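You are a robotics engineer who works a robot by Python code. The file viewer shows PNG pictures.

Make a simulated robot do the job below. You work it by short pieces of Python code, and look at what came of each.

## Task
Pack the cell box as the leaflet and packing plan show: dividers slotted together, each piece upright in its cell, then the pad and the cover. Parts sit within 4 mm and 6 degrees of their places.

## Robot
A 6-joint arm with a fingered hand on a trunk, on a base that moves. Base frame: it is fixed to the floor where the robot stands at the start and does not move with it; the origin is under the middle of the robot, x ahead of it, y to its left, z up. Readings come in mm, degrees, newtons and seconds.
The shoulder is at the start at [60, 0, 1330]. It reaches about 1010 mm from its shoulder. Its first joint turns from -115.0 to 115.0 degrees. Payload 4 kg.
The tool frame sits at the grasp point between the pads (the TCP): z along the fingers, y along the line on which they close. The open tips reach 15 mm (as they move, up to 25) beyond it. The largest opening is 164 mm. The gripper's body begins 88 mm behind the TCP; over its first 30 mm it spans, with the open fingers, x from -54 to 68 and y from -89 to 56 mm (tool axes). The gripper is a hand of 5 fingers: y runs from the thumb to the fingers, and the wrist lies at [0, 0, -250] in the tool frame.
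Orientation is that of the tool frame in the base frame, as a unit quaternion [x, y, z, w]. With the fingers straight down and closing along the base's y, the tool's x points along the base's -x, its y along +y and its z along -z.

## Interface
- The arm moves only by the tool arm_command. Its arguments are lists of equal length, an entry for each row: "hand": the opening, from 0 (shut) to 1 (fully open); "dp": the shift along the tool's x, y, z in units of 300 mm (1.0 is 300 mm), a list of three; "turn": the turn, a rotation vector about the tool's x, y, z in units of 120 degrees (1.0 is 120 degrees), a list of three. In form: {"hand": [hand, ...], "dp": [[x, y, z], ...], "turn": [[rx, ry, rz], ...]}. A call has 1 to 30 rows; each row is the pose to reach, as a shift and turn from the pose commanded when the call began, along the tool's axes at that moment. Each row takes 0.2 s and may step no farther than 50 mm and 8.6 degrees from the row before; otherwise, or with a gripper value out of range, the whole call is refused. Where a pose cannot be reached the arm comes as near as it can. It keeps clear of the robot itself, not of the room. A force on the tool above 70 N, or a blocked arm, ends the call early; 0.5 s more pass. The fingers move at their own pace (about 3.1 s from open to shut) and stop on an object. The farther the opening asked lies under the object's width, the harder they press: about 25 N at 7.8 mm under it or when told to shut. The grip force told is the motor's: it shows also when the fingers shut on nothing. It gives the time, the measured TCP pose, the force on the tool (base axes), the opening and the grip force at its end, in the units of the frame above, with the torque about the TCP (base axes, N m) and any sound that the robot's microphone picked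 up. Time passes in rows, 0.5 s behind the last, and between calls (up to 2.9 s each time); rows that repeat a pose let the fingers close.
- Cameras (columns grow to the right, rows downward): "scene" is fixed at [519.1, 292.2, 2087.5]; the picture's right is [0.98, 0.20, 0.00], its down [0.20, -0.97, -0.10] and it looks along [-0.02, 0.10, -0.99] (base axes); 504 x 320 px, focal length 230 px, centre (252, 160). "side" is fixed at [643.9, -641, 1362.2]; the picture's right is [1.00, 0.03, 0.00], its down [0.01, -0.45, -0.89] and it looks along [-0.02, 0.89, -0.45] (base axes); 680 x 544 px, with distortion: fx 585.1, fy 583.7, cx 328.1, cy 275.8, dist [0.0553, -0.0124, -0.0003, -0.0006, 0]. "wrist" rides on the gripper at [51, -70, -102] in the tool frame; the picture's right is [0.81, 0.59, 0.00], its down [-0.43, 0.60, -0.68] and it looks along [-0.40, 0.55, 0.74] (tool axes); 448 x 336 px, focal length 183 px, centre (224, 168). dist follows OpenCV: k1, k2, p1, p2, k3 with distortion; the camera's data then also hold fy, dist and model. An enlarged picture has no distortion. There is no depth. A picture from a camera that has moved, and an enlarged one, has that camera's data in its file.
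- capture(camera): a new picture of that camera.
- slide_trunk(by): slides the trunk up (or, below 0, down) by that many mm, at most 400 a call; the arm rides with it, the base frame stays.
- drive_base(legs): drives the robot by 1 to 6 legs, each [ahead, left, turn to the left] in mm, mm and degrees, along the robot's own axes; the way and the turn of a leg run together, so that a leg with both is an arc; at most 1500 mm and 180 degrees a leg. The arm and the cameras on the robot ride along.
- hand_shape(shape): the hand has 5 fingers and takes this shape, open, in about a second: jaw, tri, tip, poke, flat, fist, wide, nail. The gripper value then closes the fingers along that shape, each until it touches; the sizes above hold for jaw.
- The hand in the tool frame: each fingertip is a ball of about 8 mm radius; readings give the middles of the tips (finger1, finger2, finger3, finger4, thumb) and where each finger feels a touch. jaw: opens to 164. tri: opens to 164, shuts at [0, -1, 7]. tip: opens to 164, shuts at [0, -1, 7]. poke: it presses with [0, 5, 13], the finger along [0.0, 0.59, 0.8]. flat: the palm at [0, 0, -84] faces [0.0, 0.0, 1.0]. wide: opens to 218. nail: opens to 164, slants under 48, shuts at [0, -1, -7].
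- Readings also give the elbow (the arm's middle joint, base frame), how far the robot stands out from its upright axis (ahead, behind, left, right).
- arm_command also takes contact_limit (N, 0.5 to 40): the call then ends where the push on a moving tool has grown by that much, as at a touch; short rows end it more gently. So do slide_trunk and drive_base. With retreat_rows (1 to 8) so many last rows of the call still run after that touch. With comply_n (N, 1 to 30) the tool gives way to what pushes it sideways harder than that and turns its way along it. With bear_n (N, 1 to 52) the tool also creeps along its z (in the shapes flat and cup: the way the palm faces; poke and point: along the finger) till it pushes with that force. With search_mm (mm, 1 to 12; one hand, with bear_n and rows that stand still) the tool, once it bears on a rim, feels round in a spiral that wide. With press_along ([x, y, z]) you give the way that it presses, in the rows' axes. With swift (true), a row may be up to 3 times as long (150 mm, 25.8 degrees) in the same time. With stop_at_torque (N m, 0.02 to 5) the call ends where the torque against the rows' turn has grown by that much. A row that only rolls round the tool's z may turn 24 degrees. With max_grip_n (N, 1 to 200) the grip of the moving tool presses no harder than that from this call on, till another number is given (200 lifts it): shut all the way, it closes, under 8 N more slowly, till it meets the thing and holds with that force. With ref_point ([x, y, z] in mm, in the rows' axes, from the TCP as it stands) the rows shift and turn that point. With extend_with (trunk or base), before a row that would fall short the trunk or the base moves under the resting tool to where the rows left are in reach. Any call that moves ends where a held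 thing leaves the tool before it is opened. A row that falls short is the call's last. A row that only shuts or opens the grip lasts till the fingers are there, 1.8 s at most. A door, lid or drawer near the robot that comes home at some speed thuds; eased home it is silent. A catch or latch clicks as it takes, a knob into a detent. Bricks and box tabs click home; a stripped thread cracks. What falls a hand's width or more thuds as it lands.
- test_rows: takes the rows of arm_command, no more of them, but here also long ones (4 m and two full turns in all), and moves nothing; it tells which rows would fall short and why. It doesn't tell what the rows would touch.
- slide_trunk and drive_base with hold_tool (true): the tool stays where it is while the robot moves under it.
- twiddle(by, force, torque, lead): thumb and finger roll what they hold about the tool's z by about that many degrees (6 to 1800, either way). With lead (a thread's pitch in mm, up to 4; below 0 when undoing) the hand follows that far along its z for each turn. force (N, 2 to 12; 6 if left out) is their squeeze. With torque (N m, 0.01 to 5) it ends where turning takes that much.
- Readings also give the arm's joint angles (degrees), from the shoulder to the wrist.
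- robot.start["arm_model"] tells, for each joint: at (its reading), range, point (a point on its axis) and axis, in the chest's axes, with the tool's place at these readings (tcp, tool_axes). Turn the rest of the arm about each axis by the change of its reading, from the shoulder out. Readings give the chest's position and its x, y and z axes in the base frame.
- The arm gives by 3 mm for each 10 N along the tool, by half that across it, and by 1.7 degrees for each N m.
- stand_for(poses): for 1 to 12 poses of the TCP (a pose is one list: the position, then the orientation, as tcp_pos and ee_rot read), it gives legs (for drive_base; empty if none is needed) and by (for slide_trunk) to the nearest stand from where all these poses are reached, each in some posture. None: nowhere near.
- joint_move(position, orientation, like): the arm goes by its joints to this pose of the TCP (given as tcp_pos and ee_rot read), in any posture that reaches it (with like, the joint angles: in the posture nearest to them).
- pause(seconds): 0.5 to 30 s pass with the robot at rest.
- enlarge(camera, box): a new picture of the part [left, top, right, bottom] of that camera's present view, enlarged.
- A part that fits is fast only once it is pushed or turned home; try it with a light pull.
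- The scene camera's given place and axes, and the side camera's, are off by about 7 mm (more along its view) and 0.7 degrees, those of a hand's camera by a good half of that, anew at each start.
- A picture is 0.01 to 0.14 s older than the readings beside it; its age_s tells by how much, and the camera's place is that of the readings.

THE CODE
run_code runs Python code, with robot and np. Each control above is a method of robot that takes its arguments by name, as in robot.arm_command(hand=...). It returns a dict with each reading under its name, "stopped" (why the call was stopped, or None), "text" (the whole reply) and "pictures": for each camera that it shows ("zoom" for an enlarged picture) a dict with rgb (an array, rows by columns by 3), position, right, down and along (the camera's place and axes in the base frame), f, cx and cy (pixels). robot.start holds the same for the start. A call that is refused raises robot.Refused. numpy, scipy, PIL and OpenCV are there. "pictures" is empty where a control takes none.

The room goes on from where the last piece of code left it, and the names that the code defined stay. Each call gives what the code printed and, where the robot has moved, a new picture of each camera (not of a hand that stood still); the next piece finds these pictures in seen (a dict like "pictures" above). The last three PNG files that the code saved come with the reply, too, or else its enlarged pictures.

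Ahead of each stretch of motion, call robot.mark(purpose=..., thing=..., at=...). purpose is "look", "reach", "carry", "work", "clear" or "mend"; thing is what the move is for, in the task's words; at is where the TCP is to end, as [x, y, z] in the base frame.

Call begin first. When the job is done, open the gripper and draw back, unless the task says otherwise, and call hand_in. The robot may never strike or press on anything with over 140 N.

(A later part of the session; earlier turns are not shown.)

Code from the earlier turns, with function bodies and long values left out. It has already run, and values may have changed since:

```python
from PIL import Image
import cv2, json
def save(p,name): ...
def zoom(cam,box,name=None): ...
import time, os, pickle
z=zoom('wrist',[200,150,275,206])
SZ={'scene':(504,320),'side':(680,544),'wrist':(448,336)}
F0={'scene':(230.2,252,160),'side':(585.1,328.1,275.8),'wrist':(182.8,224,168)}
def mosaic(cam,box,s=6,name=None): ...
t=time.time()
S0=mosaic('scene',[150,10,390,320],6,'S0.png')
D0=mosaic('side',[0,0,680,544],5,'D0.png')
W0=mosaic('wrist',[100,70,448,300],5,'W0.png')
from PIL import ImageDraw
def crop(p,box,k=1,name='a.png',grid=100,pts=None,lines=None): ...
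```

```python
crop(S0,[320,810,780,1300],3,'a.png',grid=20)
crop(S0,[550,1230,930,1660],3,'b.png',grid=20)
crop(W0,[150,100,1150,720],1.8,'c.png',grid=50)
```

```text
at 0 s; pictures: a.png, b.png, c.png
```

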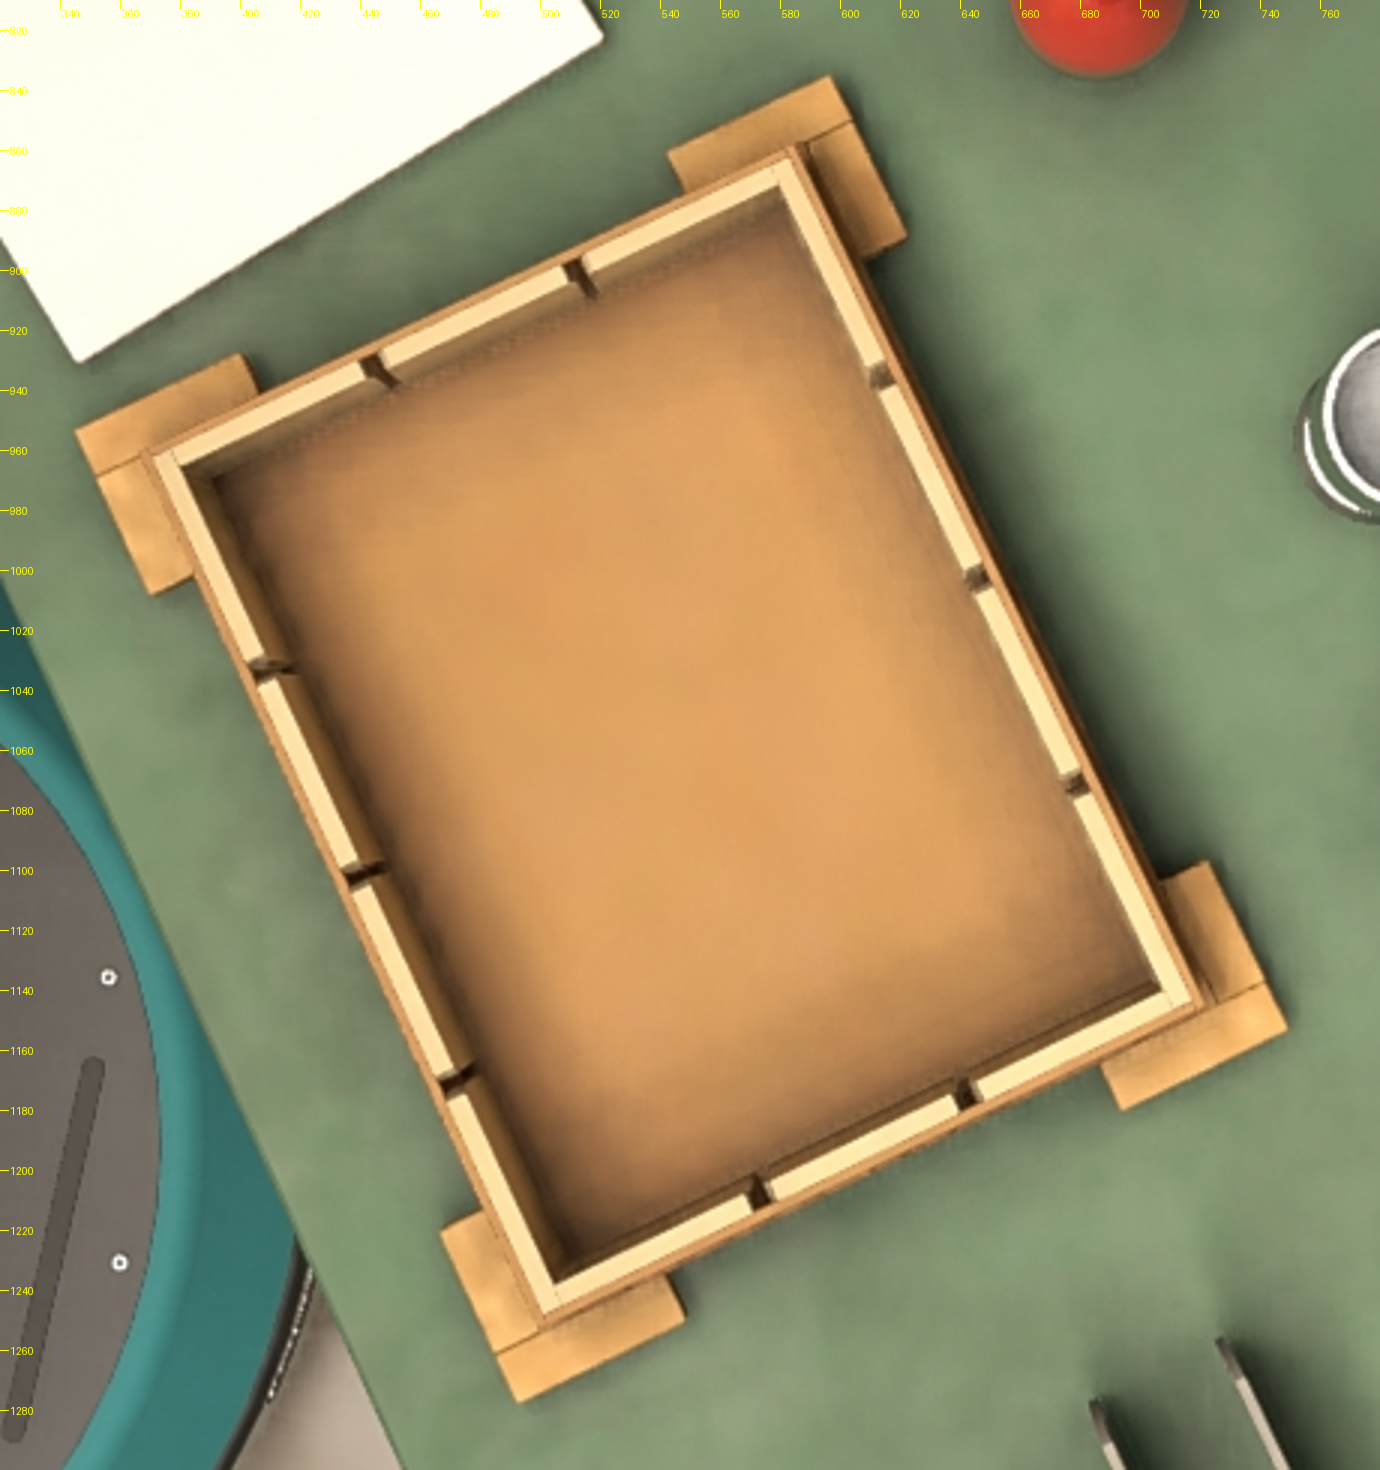

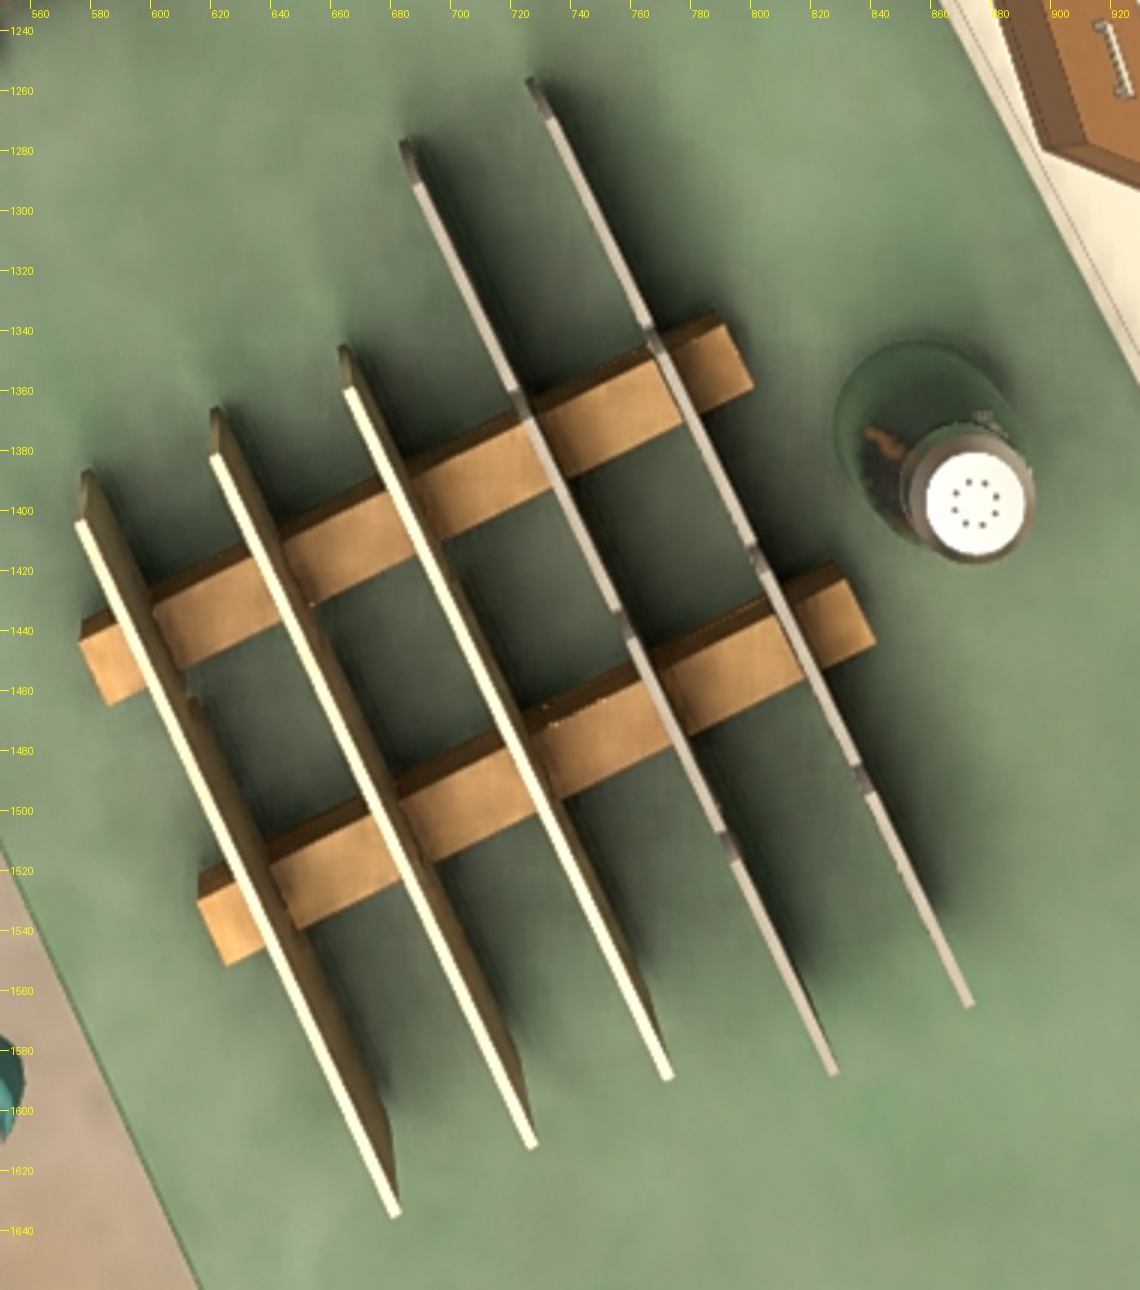

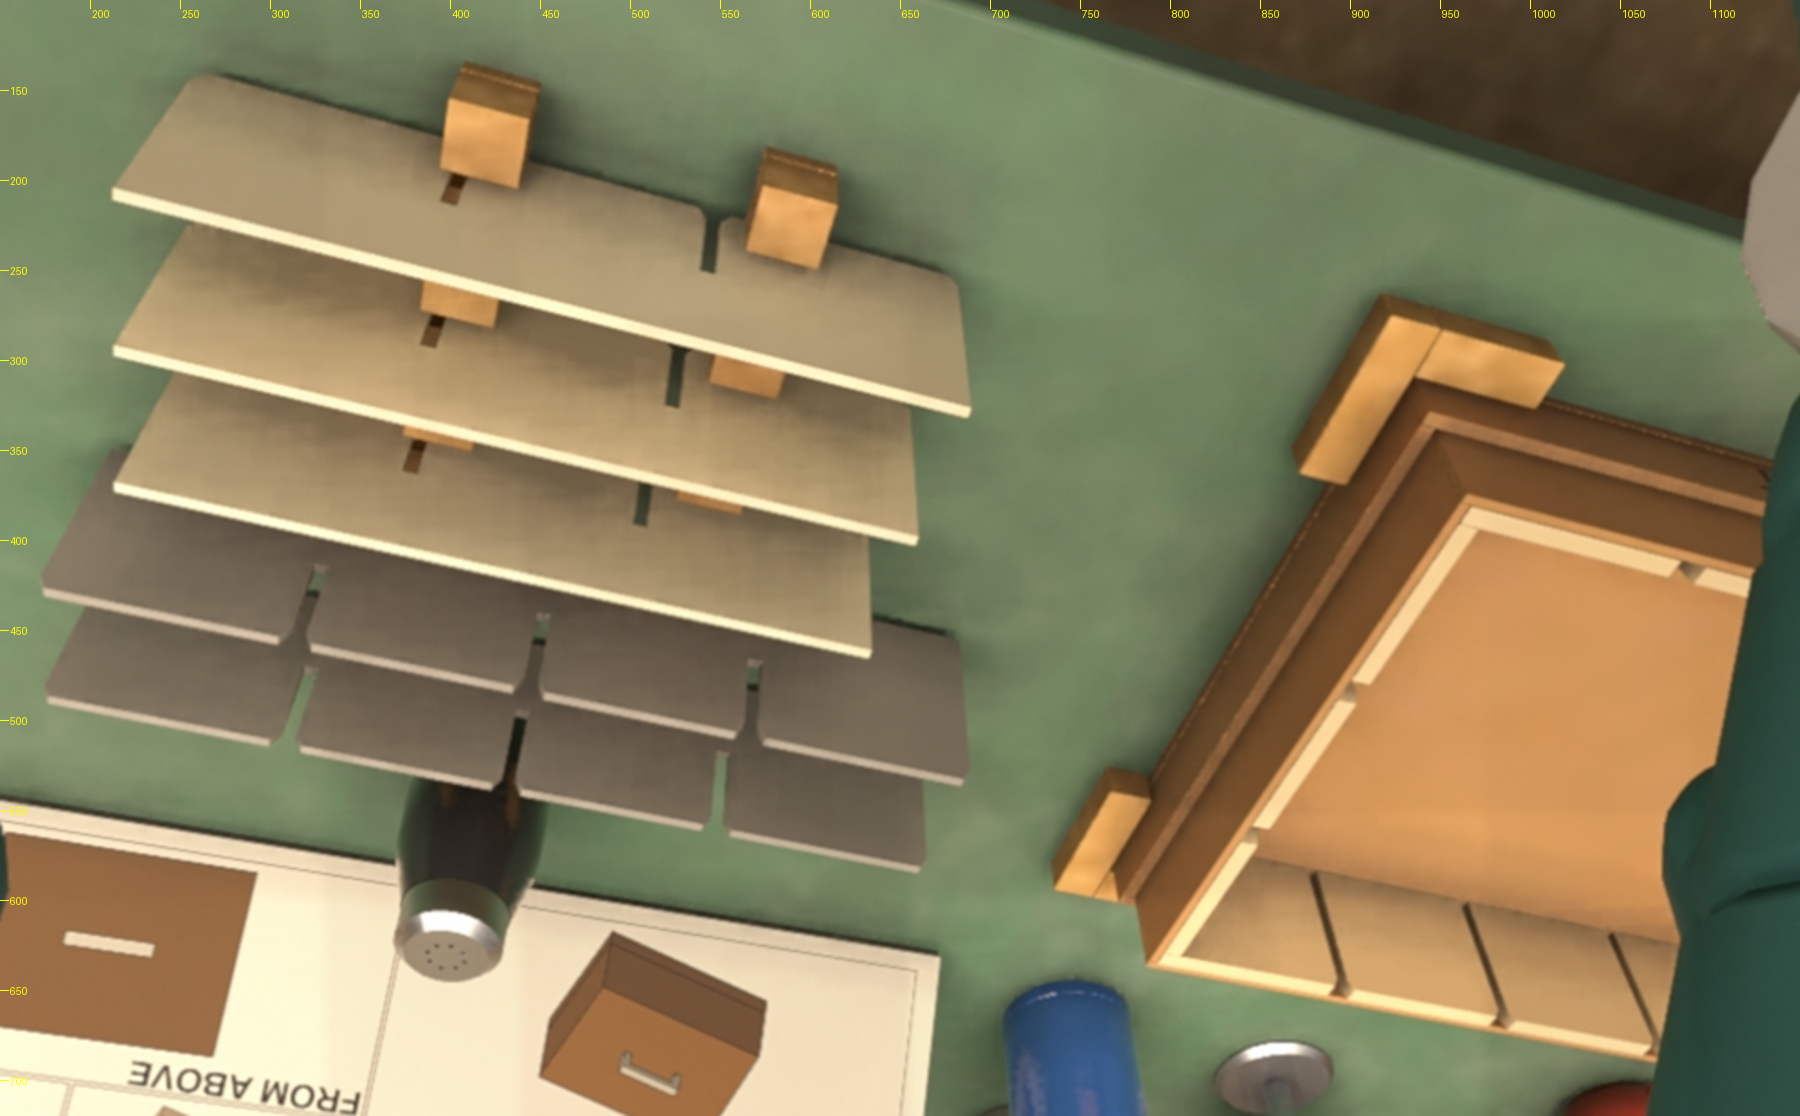

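```python
from scipy.spatial.transform import Rotation as Rot
from scipy.optimize import least_squares
sa=lambda x,y:(320+x/3,810+y/3); sb=lambda x,y:(550+x/3,1230+y/3); wc=lambda x,y:(150+x/1.8,100+y/1.8)
da=lambda x,y:(600+x,1100+y); db=lambda x,y:(1200+x,1500+y); dc=lambda x,y:(200+x,700+y)
C={
'boxFR':(sa(543,1321),da(483,576),wc(1467,493)),
'boxBR':(sa(1198,1007),da(1054,385),wc(1146,966)),
'boxBL':(sa(792,146),da(648,119),None),
't1L':(sb(80,522),db(133,374),wc(969,412)),'t1R':(sb(397,1216),db(616,841),wc(112,193)),
't2L':(sb(215,456),db(268,320),wc(917,540)),'t2R':(sb(533,1147),db(765,759),wc(113,350)),
't3L':(sb(347,390),db(395,269),wc(870,653)),'t3R':(sb(669,1079),db(904,682),wc(114,486)),
'g1R':(sb(835,1075),db(1094,654),wc(44,592)),'g1L':(sb(416,184),db(430,157),wc(963,781)),
'g2R':(sb(970,1005),db(1217,583),wc(49,699)),'g2L':(sb(550,119),db(543,114),wc(919,869)),
'pepper':(sb(976,503),db(1022,197),wc(447,956)),'salt':((919,1008),dc(1838,527),(725,832)),
'rk1':(sb(79,641),db(151,631),wc(836,203)),'rk2':(sb(109,706),db(190,673),wc(762,186)),
'rk3':(sb(197,901),db(322,818),wc(530,116)),'rk4':(sb(227,966),db(369,867),wc(449,98)),
'br1':(sa(518,1403),da(461,775),wc(1391,314)),'br2':(sa(686,1320),da(623,710),wc(1299,472)),
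'br3':(sa(440,1233),da(380,687),wc(1564,364)),'br4':(sa(1288,1028),None,wc(1056,888)),'br5':(sa(1122,1110),da(1008,564),wc(1112,790)),
'leaf':((822,1150),db(724,110),wc(940,957)),
'cFR':((635,670),dc(1129,279),None),'cBR':((835,521),dc(1460,173),None),'cFL':((439,418),dc(751,154),None),'cBL':((638,276),dc(1080,70),None),
'pFL':((207,702),dc(231,543),None),'pBL':((381,598),dc(620,435),None),'tabFL':((102,518),dc(71,428),None),
'vase1':((690,790),dc(1262,377),None),'vase2':((367,410),dc(622,175),(1666,830)),
'gobA':((792,948),dc(1529,489),(883,804)),'tumA':((832,1067),dc(1675,592),(756,774)),'tumC':((914,687),dc(1663,281),(938,932)),
'gobB':((923,864),dc(1764,401),(824,886)),'gobC':((785,724),dc(1433,319),None),
}
CAL={'scene':np.zeros(6),'side':np.zeros(6),'wrist':np.zeros(6)}
def campose(p,cal=None):
    cal=CAL if cal is None else cal
    R=np.array([p['right'],p['down'],p['along']]).T
    U,_,Vt=np.linalg.svd(R); R=U@Vt
    c=cal[p['cam']]
    return np.array(p['position'])+R@c[:3], R@Rot.from_rotvec(np.radians(c[3:])).as_matrix()
def proj(p,X,cal=None):
    o,R=campose(p,cal); q=(np.asarray(X,float)-o)@R
    return np.stack([p['cx']+p['f']*q[...,0]/q[...,2],p['cy']+p['f']*q[...,1]/q[...,2]],-1)
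def ray(p,uv,cal=None):
    o,R=campose(p,cal); d=R@np.array([(uv[0]-p['cx'])/p['f'],(uv[1]-p['cy'])/p['f'],1]); return o,d/np.linalg.norm(d)
def tri(obs,cal=None):
    A=np.zeros((3,3)); b=np.zeros(3)
    for p,uv in obs:
        o,d=ray(p,uv,cal); M=np.eye(3)-np.outer(d,d); A+=M; b+=M@o
    return np.linalg.solve(A,b)
def onz(p,uv,z):
    o,d=ray(p,uv); return o+d*(z-o[2])/d[2]
OBS={k:[(p,uv) for p,uv in zip((S0,D0,W0),v) if uv is not None] for k,v in C.items()}
LEVEL=[['boxFR','boxBR','boxBL'],['t1L','t1R','t2L','t2R','t3L','t3R'],['g1R','g1L','g2R','g2L'],['rk1','rk2','rk3','rk4'],['br1','br2','br3','br4','br5'],['cFR','cBR','cFL','cBL'],['vase1','vase2'],['gobA','gobB','gobC'],['tumA','tumC'],['pFL','pBL']]
def bundle(verbose=True):
    global CAL,PT
    names=list(OBS); X0=np.array([tri(OBS[k]) for k in names])
    idx={k:i for i,k in enumerate(names)}
    sig={'scene':[4,4,7,.45,.45,.45],'side':[4,4,7,.45,.45,.45],'wrist':[2.3,2.3,4,.25,.25,.25]}
    cams=['scene','side','wrist']
    def f(x):
        cal={c:x[6*i:6*i+6] for i,c in enumerate(cams)}; X=x[18:].reshape(-1,3); r=[]
        for k in names:
            for p,uv in OBS[k]: r+=list((proj(p,X[idx[k]],cal)-uv)/1.0)
        for g in LEVEL:
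            zz=np.array([X[idx[k],2] for k in g]); r+=list((zz-zz.mean())/0.3)
        for c in cams: r+=list(cal[c]/sig[c])
        return np.array(r)
    s=least_squares(f,np.r_[np.concatenate([CAL[c] for c in cams]),X0.ravel()],loss='soft_l1')
    CAL={c:s.x[6*i:6*i+6] for i,c in enumerate(cams)}; PT={k:s.x[18:].reshape(-1,3)[idx[k]] for k in names}
    cov=np.linalg.inv(s.jac.T@s.jac); sd=np.sqrt(np.diag(cov))
    if verbose:
        for i,c in enumerate(cams): print(c,CAL[c].round(2),sd[6*i:6*i+6].round(2))
        for k in names: print(k,PT[k].round(1),sd[18+3*idx[k]:21+3*idx[k]].round(1),[float(np.linalg.norm(proj(p,PT[k])-uv).round(1)) for p,uv in OBS[k]])
np.set_printoptions(suppress=True,linewidth=160)
bundle()
```

```text
scene [  0.89   2.57 -15.33   0.58  -0.36   0.1 ] [3.41 4.52 9.08 0.17 0.19 0.24]
side [ 0.67 -1.04  6.84  0.1  -0.31 -0.02] [2.84 2.59 5.93 0.08 0.22 0.13]
wrist [ 0.59 -0.72  0.87 -0.63  0.23  0.39] [2.05 2.14 3.48 0.12 0.18 0.19]
boxFR [453.5 105.1 886. ] [2.8 3.7 4.1] [0.4, 2.3, 4.0]
boxBR [621.8 230.8 885.9] [3.5 4.4 4.1] [2.0, 0.4, 1.8]
boxBL [451.2 452.  885.8] [3.8 6.4 4.1] [2.5, 1.0]
t1L [543.2  -4.7 896.5] [2.6 3.1 4. ] [0.3, 0.3, 0.4]
t1R [ 666.8 -167.8  896.6] [2.8 2.9 4. ] [0.5, 0.2, 0.2]
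t2L [576.7  20.8 896.5] [2.8 3.2 4. ] [0.2, 0.3, 0.4]
t2R [ 700.3 -142.3  896.6] [3.1 2.9 4. ] [0.3, 0.2, 0.2]
t3L [610.1  46.1 896.5] [2.9 3.3 4. ] [0.5, 0.3, 0.2]
t3R [ 733.6 -116.9  896.6] [3.3 2.9 4. ] [0.3, 0.1, 0.2]
g1R [ 778.6 -106.1  896.3] [3.6 3.  4. ] [0.6, 0.2, 0.0]
g1L [617.9 105.6 896.2] [3.1 3.6 4. ] [0.3, 0.5, 0.5]
g2R [812.  -80.5 896.3] [3.9 3.1 4. ] [0.3, 0.5, 0.6]
g2L [651.5 131.1 896.2] [3.3 3.8 4. ] [0.3, 0.5, 0.5]
pepper [784.1  56.1 916.8] [3.9 3.4 3.9] [0.3, 0.1, 0.1]
salt [762.6 380.5 916.4] [4.6 5.6 4. ] [0.7, 0.4, 1.0]
rk1 [551.  -49.6 848.4] [2.6 3.  4.4] [0.6, 0.4, 0.9]
rk2 [562.9 -65.  848.5] [2.6 2.9 4.4] [0.4, 0.8, 1.3]
rk3 [ 599.2 -113.5  848.2] [2.6 2.9 4.4] [0.4, 0.5, 1.4]
rk4 [ 611.4 -128.8  848.3] [2.7 2.8 4.4] [0.1, 0.2, 0.3]
br1 [449.1  72.6 837.8] [2.8 3.5 4.4] [0.8, 1.0, 1.0]
br2 [492.5 106.6 838. ] [2.8 3.7 4.4] [0.1, 0.3, 0.7]
br3 [414.8 116.8 838. ] [2.9 3.8 4.4] [0.4, 0.5, 1.2]
br4 [651.6 227.9 838. ] [3.7 4.5 4.4] [0.3, 0.3]
br5 [607.5 193.7 838. ] [3.3 4.3 4.4] [0.2, 0.1, 0.3]
leaf [715.7 243.5 830.7] [4.  4.7 4.5] [1.1, 0.4, 1.4]
cFR [465.3 618.2 930.8] [4.4 7.8 4. ] [0.4, 0.2]
cBR [610.4 785.2 930.7] [5.3 9.5 4. ] [0.3, 0.5]
cFL [248.  808.3 930.8] [5.3 9.9 4. ] [0.2, 0.2]
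cBL [393.4 974.8 930.8] [ 5.7 11.6  4. ] [1.0, 0.5]
pFL [ 72.1 533.8 834. ] [5.4 7.6 4.5] [0.1, 0.0]
pBL [208.9 665.1 834. ] [5.  8.7 4.5] [1.4, 0.4]
tabFL [-73.5 691.7 824.3] [6.8 9.3 4.7] [0.0, 0.0]
vase1 [532.9 526.1 919.4] [4.1 6.9 4. ] [0.0, 0.0]
vase2 [180.2 807.7 919.4] [ 5.6 10.   4. ] [0.2, 0.4, 0.4]
gobA [646.  408.5 919.1] [4.1 5.8 3.9] [0.6, 0.4, 1.1]
tumA [698.6 316.2 918.7] [4.1 5.  3.9] [0.4, 0.3, 0.6]
tumC [707.1 656.  918.7] [5.3 8.1 4. ] [0.1, 0.4, 0.5]
gobB [743.1 503.5 919.3] [4.9 6.6 3.9] [0.6, 0.2, 0.6]
gobC [602.8 600.5 919.2] [4.6 7.6 3.9] [0.2, 0.2]
at 0 s; pictures: none, as the robot has not moved
```

```python
SR=mosaic('scene',[0,150,240,320],4,'a.png')
for z in (1100,1180,1230):
    print(z,[onz(SR,((u)*4,(v-150)*4),z).round(0) for u,v in [(103,178),(163,185),(143,272)]])
for z in (200,300):
    print(z,[onz(S0,uv,z).round(0) for uv in [(185,1072),(130,1305),(425,1240),(200,963),(200,1420)]])
def Rdown(psi):
    a=np.radians(psi); y=np.array([np.cos(a),np.sin(a),0]); z=np.array([0,0,-1.]); return np.array([np.cross(y,z),y,z]).T
def quat(R): return list(Rot.from_matrix(R).as_quat())
TH=37.15
U=np.array([np.sin(np.radians(TH)),-np.cos(np.radians(TH)),0]); V=np.array([np.cos(np.radians(TH)),np.sin(np.radians(TH)),0])
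def uvz(X): X=np.asarray(X); return np.stack([X@U,X@V,X[...,2]],-1)
def xyz(u,v,z): return U*u+V*v+np.array([0,0,z])
for k in PT: print(k,uvz(PT[k]).round(1))
for k,uv in dict(tumD=(171,501),gobD=(284,449),tumB=(1038,960)).items(): print(k,uvz(onz(S0,uv,919)).round(1))
key=[(422,598,890),(429,659,910),(-96,960,910),(-96,960,1030),(-375,823,955),(-375,823,1060),(-535,631,910),(-545,425,910),(-48,463,910),(150,463,910),(51,529,1060),(150,930,910)]
print(robot.stand_for(poses=[list(xyz(*k))+quat(Rdown(TH)) for k in key]))
```

```text
1100 [array([-129.,  189., 1100.]), array([ 135.,  213., 1100.]), array([ 142., -154., 1100.])]
1180 [array([ -77.,  197., 1180.]), array([ 166.,  219., 1180.]), array([ 173., -118., 1180.])]
1230 [array([ -45.,  202., 1230.]), array([ 185.,  223., 1230.]), array([ 191.,  -96., 1230.])]
200 [array([-59., 146., 200.]), array([ -58., -171.,  200.]), array([312.,  -6., 200.]), array([-75., 296., 200.]), array([  69., -297.,  200.])]
300 [array([-29., 154., 300.]), array([ -28., -147.,  300.]), array([323.,   9., 300.]), array([-43., 295., 300.]), array([  93., -266.,  300.])]
boxFR [190.  424.9 886. ]
boxBR [191.5 635.  885.9]
boxBL [-87.8 632.6 885.8]
t1L [331.7 430.1 896.5]
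t1R [536.4 430.2 896.6]
t2L [331.7 472.2 896.5]
t2R [536.3 472.2 896.6]
t3L [331.7 514.1 896.5]
t3R [536.2 514.1 896.6]
g1R [554.8 556.5 896.3]
g1L [289.  556.3 896.2]
g2R [554.6 598.6 896.3]
g2L [289.  598.4 896.2]
pepper [428.8 658.8 916.8]
salt [157.3 837.6 916.4]
rk1 [372.2 409.2 848.4]
rk2 [391.7 409.4 848.5]
rk3 [452.3 409.1 848.2]
rk4 [471.9 409.5 848.3]
br1 [213.3 401.8 837.8]
br2 [212.5 456.9 838. ]
br3 [157.4 401.2 838. ]
br4 [211.9 657.  838. ]
br5 [212.5 601.2 838. ]
leaf [238.1 717.5 830.7]
cFR [-211.7  744.3  930.8]
cBR [-257.3  960.7  930.7]
cFL [-494.5  685.8  930.8]
cBL [-539.4  902.2  930.8]
pFL [-381.9  379.9  834. ]
pBL [-403.9  568.2  834. ]
tabFL [-595.7  359.1  824.3]
vase1 [-97.5 742.5 919.4]
vase2 [-534.9  631.4  919.4]
gobA [ 64.5 761.6 919.1]
tumA [169.9 747.7 918.7]
tumC [-95.8 959.8 918.7]
gobB [ 47.5 896.4 919.3]
gobC [-114.6  843.1  919.2]
tumD [-533.2  438.1  919. ]
gobD [-533.9  549.   919. ]
tumB [163.7 947.2 919. ]
{'stopped': None, 'text': 'legs: None\nby: None', 'legs': None, 'by': None, 'pictures': {}}
at 0 s; pictures: scene, wrist, side, a.png
```

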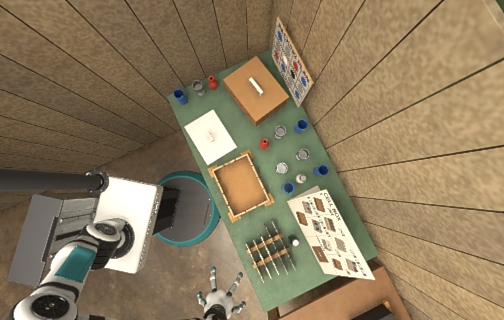

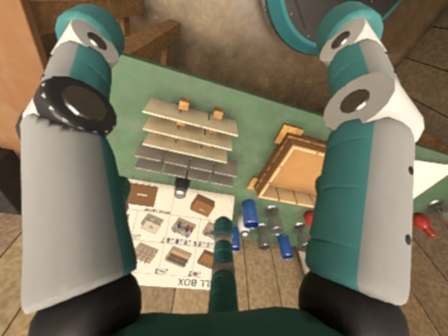

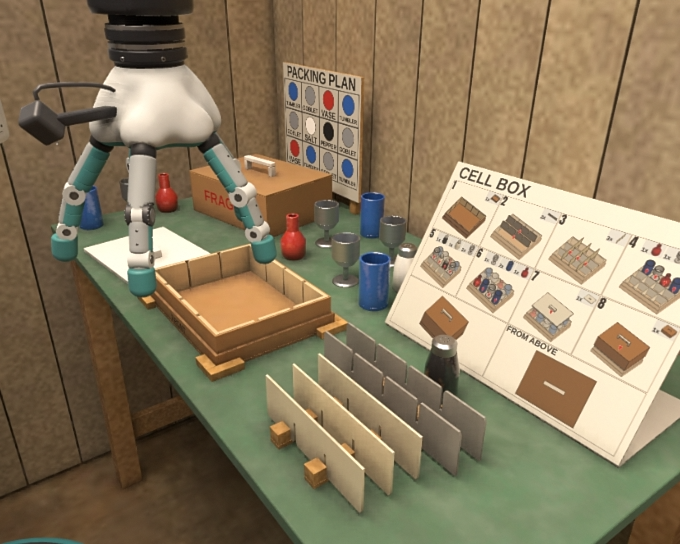

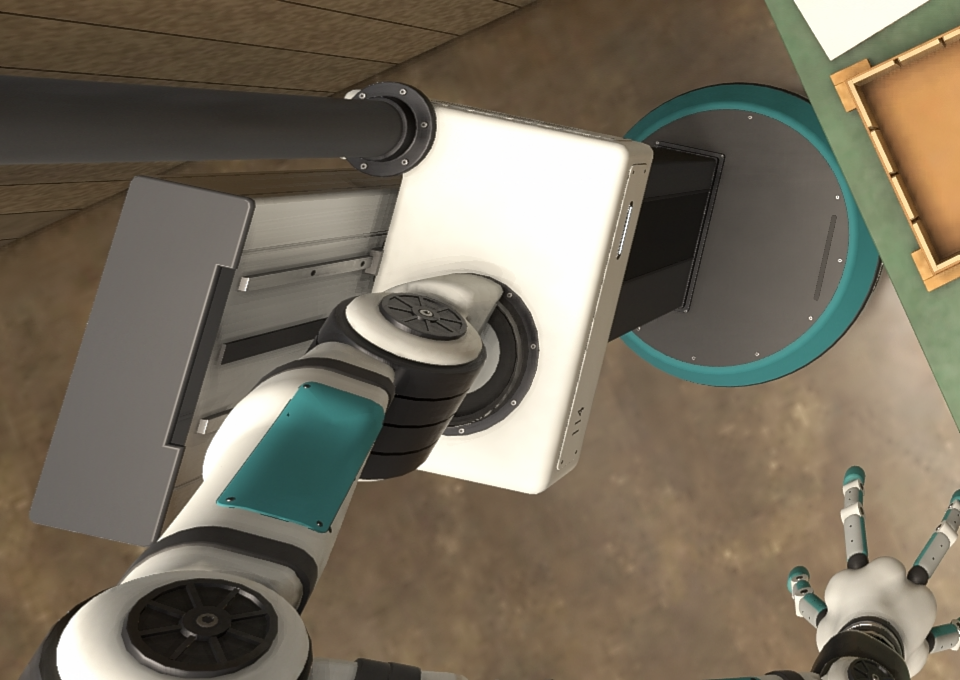

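```python
robot.mark(purpose='reach',thing='grey divider',at=[float(v) for v in xyz(422,556.4,888)])
r=robot.hand_shape(shape='tri'); print(r['text']); last=r
```

```text
time: 0.9
tcp_pos: [488.0, -138.7, 1147.1]
ee_rot: [0.0, 1.0, -0.001, -0.001]
force: [0.0, 0.1, 0.2]
ft_torque: [-0.01, 0.04, 0.01]
width: 163.9
grasp_force: 0.0
shape: tri
fingertips: [[111.2, -35.8, -8.8], [53.3, 73.3, 7.7], [-52.7, 73.2, 7.3], [-110.7, -36.2, -8.7], [0.2, -90.8, 7.2]]
joint angles: [17.9, 16.3, 0.0, 118.9, -0.1, 44.8, -107.8]
elbow: [190.4, -40.5, 1658.5]
trunk travel left (down, up): [-858.0, 132.0]
robot x, y, heading: [2.3, 0.1, -0.2]
stands out: [613.0, 308.0, 308.0, 308.0]
chest position: [1.1, -0.4, 1329.4]
chest axes: [[1.0, 0.0, -0.0011], [0.0, 1.0, -0.0004], [0.0011, 0.0004, 1.0]]
at 1 s; pictures: scene, wrist, side
```

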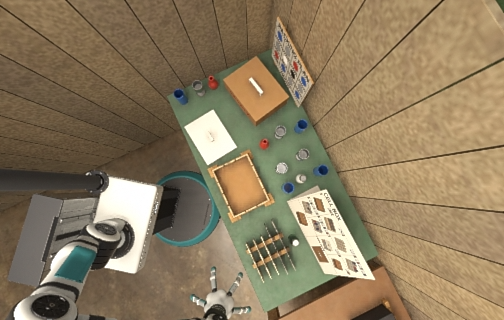

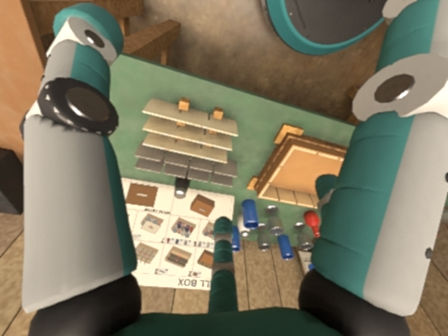

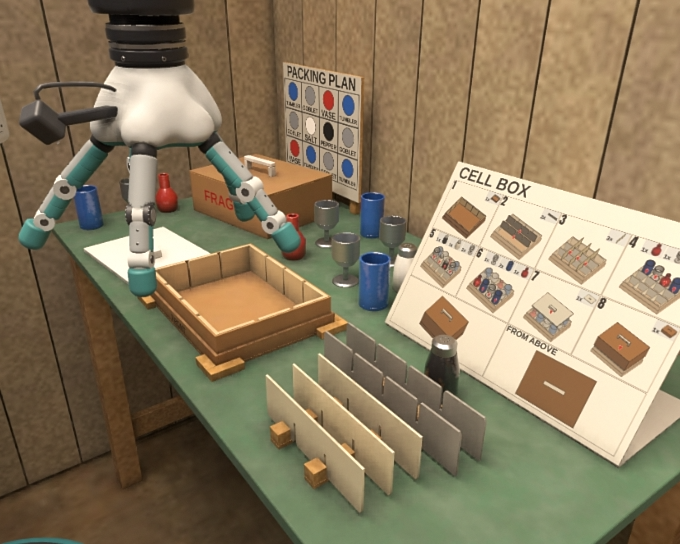

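```python
def pose(r=None):
    r=last if r is None else r
    return np.array(r['tcp_pos'],float),Rot.from_quat(r['ee_rot']).as_matrix()
def psi_of(R): return np.degrees(np.arctan2(R[1,1],R[0,1]))
CMD={'p':pose()[0],'R':Rdown(90),'h':1.0,'psi':90.0}
LOG=[]
def show(r):
    p,R=pose(r); tilt=np.degrees([R[:,2]@U,R[:,2]@V])
    print('t',r['time'],'uvz',uvz(p).round(1),'psi-TH',round((psi_of(R)-TH+180)%360-180,2),'tilt(u,v)',tilt.round(2),'| cmd',uvz(CMD['p']).round(1),round(CMD['psi']-TH,2),'| F(uvz)',uvz(np.array(r['force'])).round(1),'T',uvz(np.array(r['ft_torque'])).round(2),'w',r['width'],'g',r['grasp_force'],'stop',r['stopped'])
    known=('time','tcp_pos','ee_rot','force:','ft_torque','width','grasp_force','shape','elbow','stands out','chest','robot x')
    for l in r['text'].split('\n'):
        if not l.startswith(known): print('   ',l)
def plan(wps,vstep=42,acc=14,wstep=8.0,vend=None):
    """wps: list of (u,v,z,dpsi,hand,blend); returns samples [x,y,z,psi,hand]"""
    P=[np.r_[CMD['p'],CMD['psi'],CMD['h']]]; B=[0]
    for w in wps:
        P.append(np.r_[xyz(*w[:3]),TH+w[3],w[4]]); B.append(w[5] if len(w)>5 else 0)
    P=np.array(P); pts=[P[0]]
    def seg(a,b):
        for t in np.linspace(0,1,60)[1:]: pts.append(a+(b-a)*t)
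    cur=P[0]
    for i in range(1,len(P)):
        if i<len(P)-1 and B[i]>0:
            bi,bo=(B[i],B[i]) if np.isscalar(B[i]) else B[i]
            l0=np.linalg.norm(P[i,:3]-P[i-1,:3]); l1=np.linalg.norm(P[i+1,:3]-P[i,:3])
            lc=np.linalg.norm(P[i,:3]-cur[:3])
            a=P[i]+(P[i-1]-P[i])*min(bi,lc)/l0; b=P[i]+(P[i+1]-P[i])*min(bo/l1,0.5 if i<len(P)-2 else 1)
            seg(cur,a)
            for t in np.linspace(0,1,60)[1:]: pts.append((1-t)**2*a+2*t*(1-t)*P[i]+t*t*b)
            cur=b
        else: seg(cur,P[i]); cur=P[i]
    pts=np.array(pts); d=np.diff(pts,axis=0)
    ds=np.maximum.reduce([np.linalg.norm(d[:,:3],axis=1),np.abs(d[:,3])*vstep/wstep,np.abs(d[:,4])*vstep/0.064])+1e-9
    s=np.r_[0,np.cumsum(ds)]; L=s[-1]
    ss=np.linspace(0,L,2000); sm=(ss[1:]+ss[:-1])/2
    v=np.minimum(vstep,np.minimum(np.sqrt(2*acc*sm),np.sqrt(2*acc*0.7*(L-sm))))
    tt=np.r_[0,np.cumsum(np.diff(ss)/v)]; n=max(1,int(np.ceil(tt[-1])))
    sk=np.interp(np.arange(1,n+1)*tt[-1]/n,tt,ss)
    return np.array([np.interp(sk,s,pts[:,j]) for j in range(5)]).T
TILT=np.eye(3)
def rows_of(S):
    R0,p0=CMD['R'],CMD['p']
    dp=[[float(v) for v in R0.T@(s[:3]-p0)/300] for s in S]
    tu=[[float(v) for v in np.degrees(Rot.from_matrix(R0.T@TILT@Rdown(s[3])).as_rotvec())/120] for s in S]
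    return dict(hand=[float(np.clip(s[4],0,1)) for s in S],dp=dp,turn=tu)
def run(S,quiet=False,**kw):
    global last
    S=np.array(S)
    for i in range(0,len(S),30):
        part=S[i:i+30]
        r=robot.arm_command(**rows_of(part),**kw); last=r; LOG.append({k:v for k,v in r.items() if k!='pictures'})
        if r['stopped'] or 'bear_n' in kw or 'comply_n' in kw:
            p,R=pose(r); CMD.update(p=p,R=R,psi=CMD['psi']+(psi_of(R)-CMD['psi']+180)%360-180,h=part[-1][4])
            if r['stopped']: break
        else: CMD.update(p=part[-1][:3].copy(),R=TILT@Rdown(part[-1][3]),psi=part[-1][3],h=part[-1][4])
    if not quiet: show(r)
    return r
def go(wps,hold=0,vstep=42,acc=14,**kw):
    S=plan(wps,vstep,acc)
    if hold: S=np.vstack([S]+[S[-1:]]*hold)
    return run(S,**kw)
def check(wps,**kw):
    S=plan(wps,**kw); print(len(S),'rows'); 
    if len(S)>30: S=S[np.linspace(0,len(S)-1,30).round().astype(int)]
    print(robot.test_rows(**rows_of(S))['text'])
def mark(purpose,thing,u,v,z): robot.mark(purpose=purpose,thing=thing,at=[float(round(x,1)) for x in xyz(u,v,z)])
print(uvz(CMD['p']))
w=[(435,557.4,1020,0,0.22,90),(435,557.4,950,0,0.17)]
check(w); print(plan(w).round(1))
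```

```text
[ 405.25688263  305.20247228 1147.1       ]
17 rows
every row is in reach
fingertips at the last pose, as now bent (base frame): [[610.0, 57.0, 960.0], [732.0, 77.0, 944.0], [796.0, -8.0, 944.0], [744.0, -120.0, 960.0], [634.0, -64.0, 944.0]]
[[ 491.3 -136.8 1145.2   89.2    1. ]
 [ 500.3 -131.5 1140.    87.     1. ]
 [ 515.1 -122.8 1131.4   83.5    0.9]
 [ 532.7 -112.4 1121.1   79.2    0.8]
 [ 550.4 -102.1 1110.9   74.9    0.8]
 [ 568.   -91.7 1100.7   70.7    0.7]
 [ 585.7  -81.3 1090.4   66.4    0.7]
 [ 603.3  -71.  1080.2   62.2    0.6]
 [ 621.   -60.6 1069.9   57.9    0.5]
 [ 638.6  -50.3 1059.7   53.7    0.5]
 [ 656.   -40.1 1048.2   49.5    0.4]
 [ 672.7  -30.3 1033.7   45.4    0.3]
 [ 688.2  -21.2 1014.8   41.7    0.3]
 [ 699.5  -14.5  992.7   39.     0.2]
 [ 705.4  -11.   970.2   37.5    0.2]
 [ 706.9  -10.2  955.4   37.2    0.2]
 [ 707.   -10.1  950.    37.2    0.2]]
at 1 s; pictures: scene, wrist, side
```

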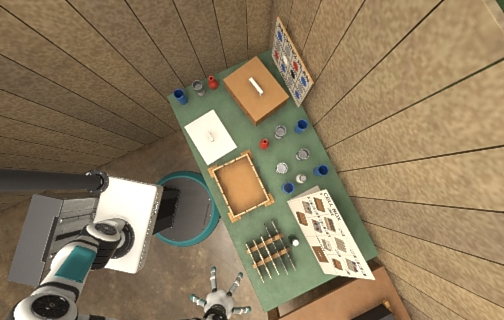

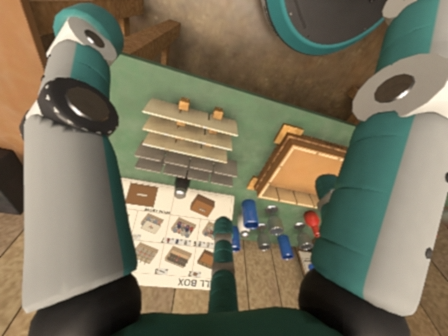

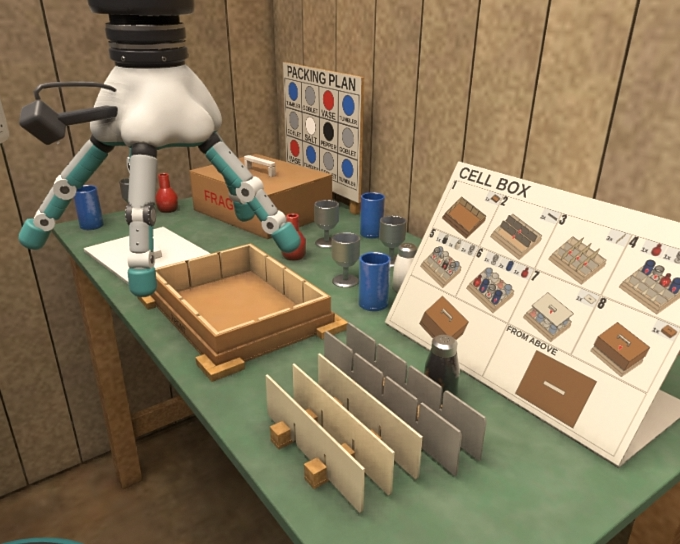

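```python
H0=mosaic('side',[0,0,330,310],5); H0['tool']=pose()
HS0=mosaic('scene',[180,255,264,320],6); HS0['tool']=pose()
mark('reach','grey divider',435,557.4,950)
r=go(w)
```

```text
t 5.5 uvz [434.3 554.8 953.6] psi-TH 0.28 tilt(u,v) [-0.05  0.1 ] | cmd [435.  557.4 950. ] 0.0 | F(uvz) [0.  0.4 0.1] T [0.05 0.02 0.  ] w 27.9 g 0.1 stop None
    fingertips: [[113.1, -36.5, -11.7], [13.2, 18.4, 6.5], [-13.1, 18.3, 6.7], [-112.7, -35.5, -11.2], [0.4, -21.8, 6.9]]
    joint angles: [1.1, 61.7, 0.0, 73.4, 0.4, 44.7, -38.7]
    joints allow a turn about the tool's z of: [210.0, -130.0]
    trunk travel left (down, up): [-858.0, 132.0]
at 5 s; pictures: scene, wrist, side, 111_zoom.png, 112_zoom.png, 113_zoom.png
```

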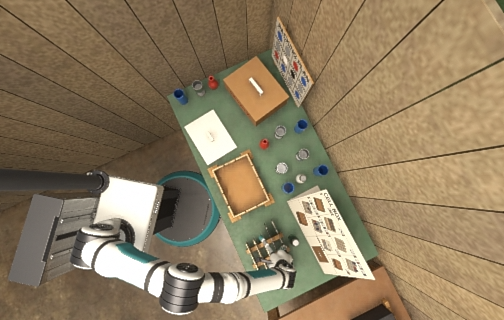

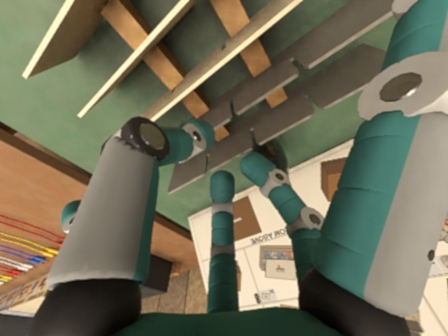

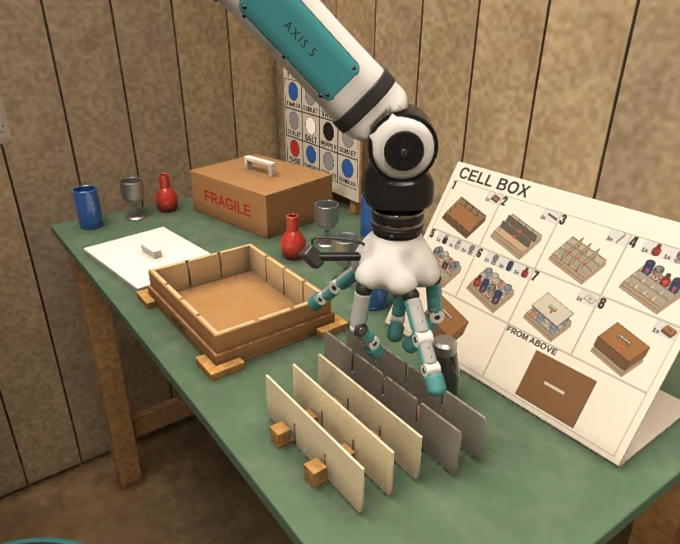

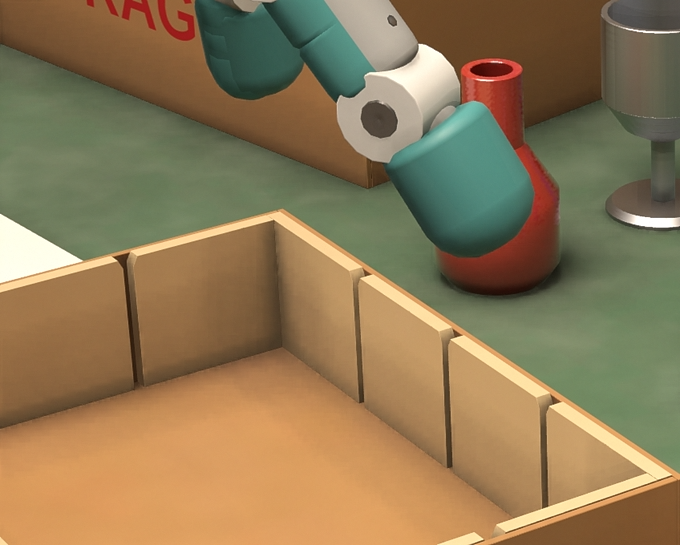

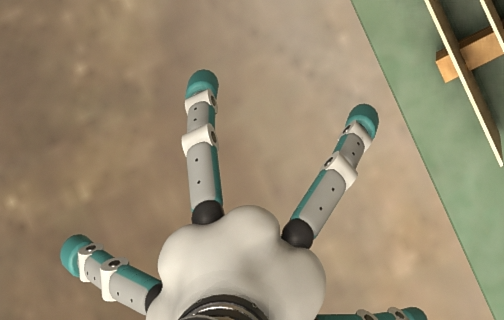

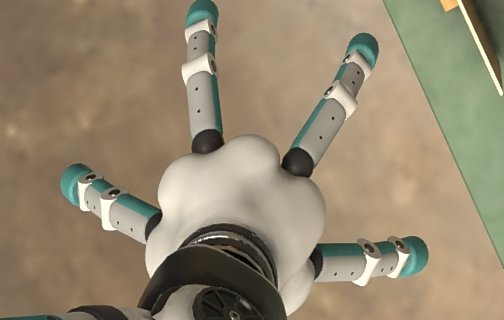

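```python
r=robot.capture(camera='wrist'); print(r['text']); print({k:v for k,v in r['pictures']['wrist'].items() if k!='rgb'}); print({k:v for k,v in last['pictures']['wrist'].items() if k!='rgb'})
print(last['text'])
W1=mosaic('wrist',[0,0,448,336],4,'a.png')
H1=mosaic('side',[280,200,500,420],6,'b.png'); H1['tool']=pose()
```

```text
taken
{'position': array([ 617.5,  -12.3, 1053.7]), 'right': array([-0.0258,  0.9997,  0.0025]), 'down': array([0.7347, 0.0173, 0.6782]), 'along': array([ 0.678 ,  0.0194, -0.7349]), 'f': 182.8, 'cx': 224.0, 'cy': 168.0, 'age_s': 0.027}
Traceback (most recent call last):
  File "code13", line 2, in <module>
    r=robot.capture(camera='wrist'); print(r['text']); print({k:v for k,v in r['pictures']['wrist'].items() if k!='rgb'}); print({k:v for k,v in last['pictures']['wrist'].items() if k!='rgb'})
                                                                                                                                                 ~~~~~~~~~~~~~~~~^^^^^^^^^
KeyError: 'wrist'
at 5 s; pictures: none, as the robot has not moved
```

```python
print(last['text']); print({k:v for k,v in seen['wrist'].items() if k!='rgb'})
W1=mosaic('wrist',[0,0,448,336],4,'a.png')
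H1=mosaic('side',[280,200,500,420],6,'b.png'); H1['tool']=pose()
def tool_from_cam(p):
    Rc=np.array([p['right'],p['down'],p['along']]).T
    return Rc
p0,R0=pose(robot.start); Rc0=tool_from_cam(W0)
print('cam in tool at start',R0.T@(W0['position']-p0), (R0.T@Rc0).T.round(4))
p1,R1=pose(); Rc1=tool_from_cam(W1)
print('cam in tool now',R1.T@(W1['position']-p1), (R1.T@Rc1).T.round(4))
```

```text
time: 5.5
tcp_pos: [704.5, -11.1, 953.6]
ee_rot: [0.443, 0.897, 0.001, 0.0]
force: [0.3, 0.2, 0.1]
ft_torque: [0.05, -0.03, 0.0]
width: 27.9
grasp_force: 0.1
shape: tri
fingertips: [[113.1, -36.5, -11.7], [13.2, 18.4, 6.5], [-13.1, 18.3, 6.7], [-112.7, -35.5, -11.2], [0.4, -21.8, 6.9]]
joint angles: [1.1, 61.7, 0.0, 73.4, 0.4, 44.7, -38.7]
elbow: [391.5, -6.6, 1460.8]
joints allow a turn about the tool's z of: [210.0, -130.0]
trunk travel left (down, up): [-858.0, 132.0]
robot x, y, heading: [2.3, 0.1, -0.2]
stands out: [771.0, 308.0, 308.0, 308.0]
chest position: [2.8, -0.3, 1329.6]
chest axes: [[1.0, 0.0, -0.0022], [0.0, 1.0, -0.0008], [0.0022, 0.0008, 1.0]]
{'position': array([ 617.5,  -12.3, 1053.7]), 'right': array([-0.0258,  0.9997,  0.0025]), 'down': array([0.7347, 0.0173, 0.6782]), 'along': array([ 0.678 ,  0.0194, -0.7349]), 'f': 182.8, 'cx': 224.0, 'cy': 168.0, 'age_s': 0.027}
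cam in tool at start [  51.9012964  -70.5       -100.5963987] [[ 0.809   0.5878  0.0014]
 [-0.4321  0.5963 -0.6765]
 [-0.3986  0.5467  0.7365]]
cam in tool now [  52.01772198  -69.63319049 -100.17896677] [[ 0.8095  0.5872 -0.0007]
 [-0.4322  0.5951 -0.6775]
 [-0.3974  0.5488  0.7355]]
at 5 s; pictures: a.png, b.png
```

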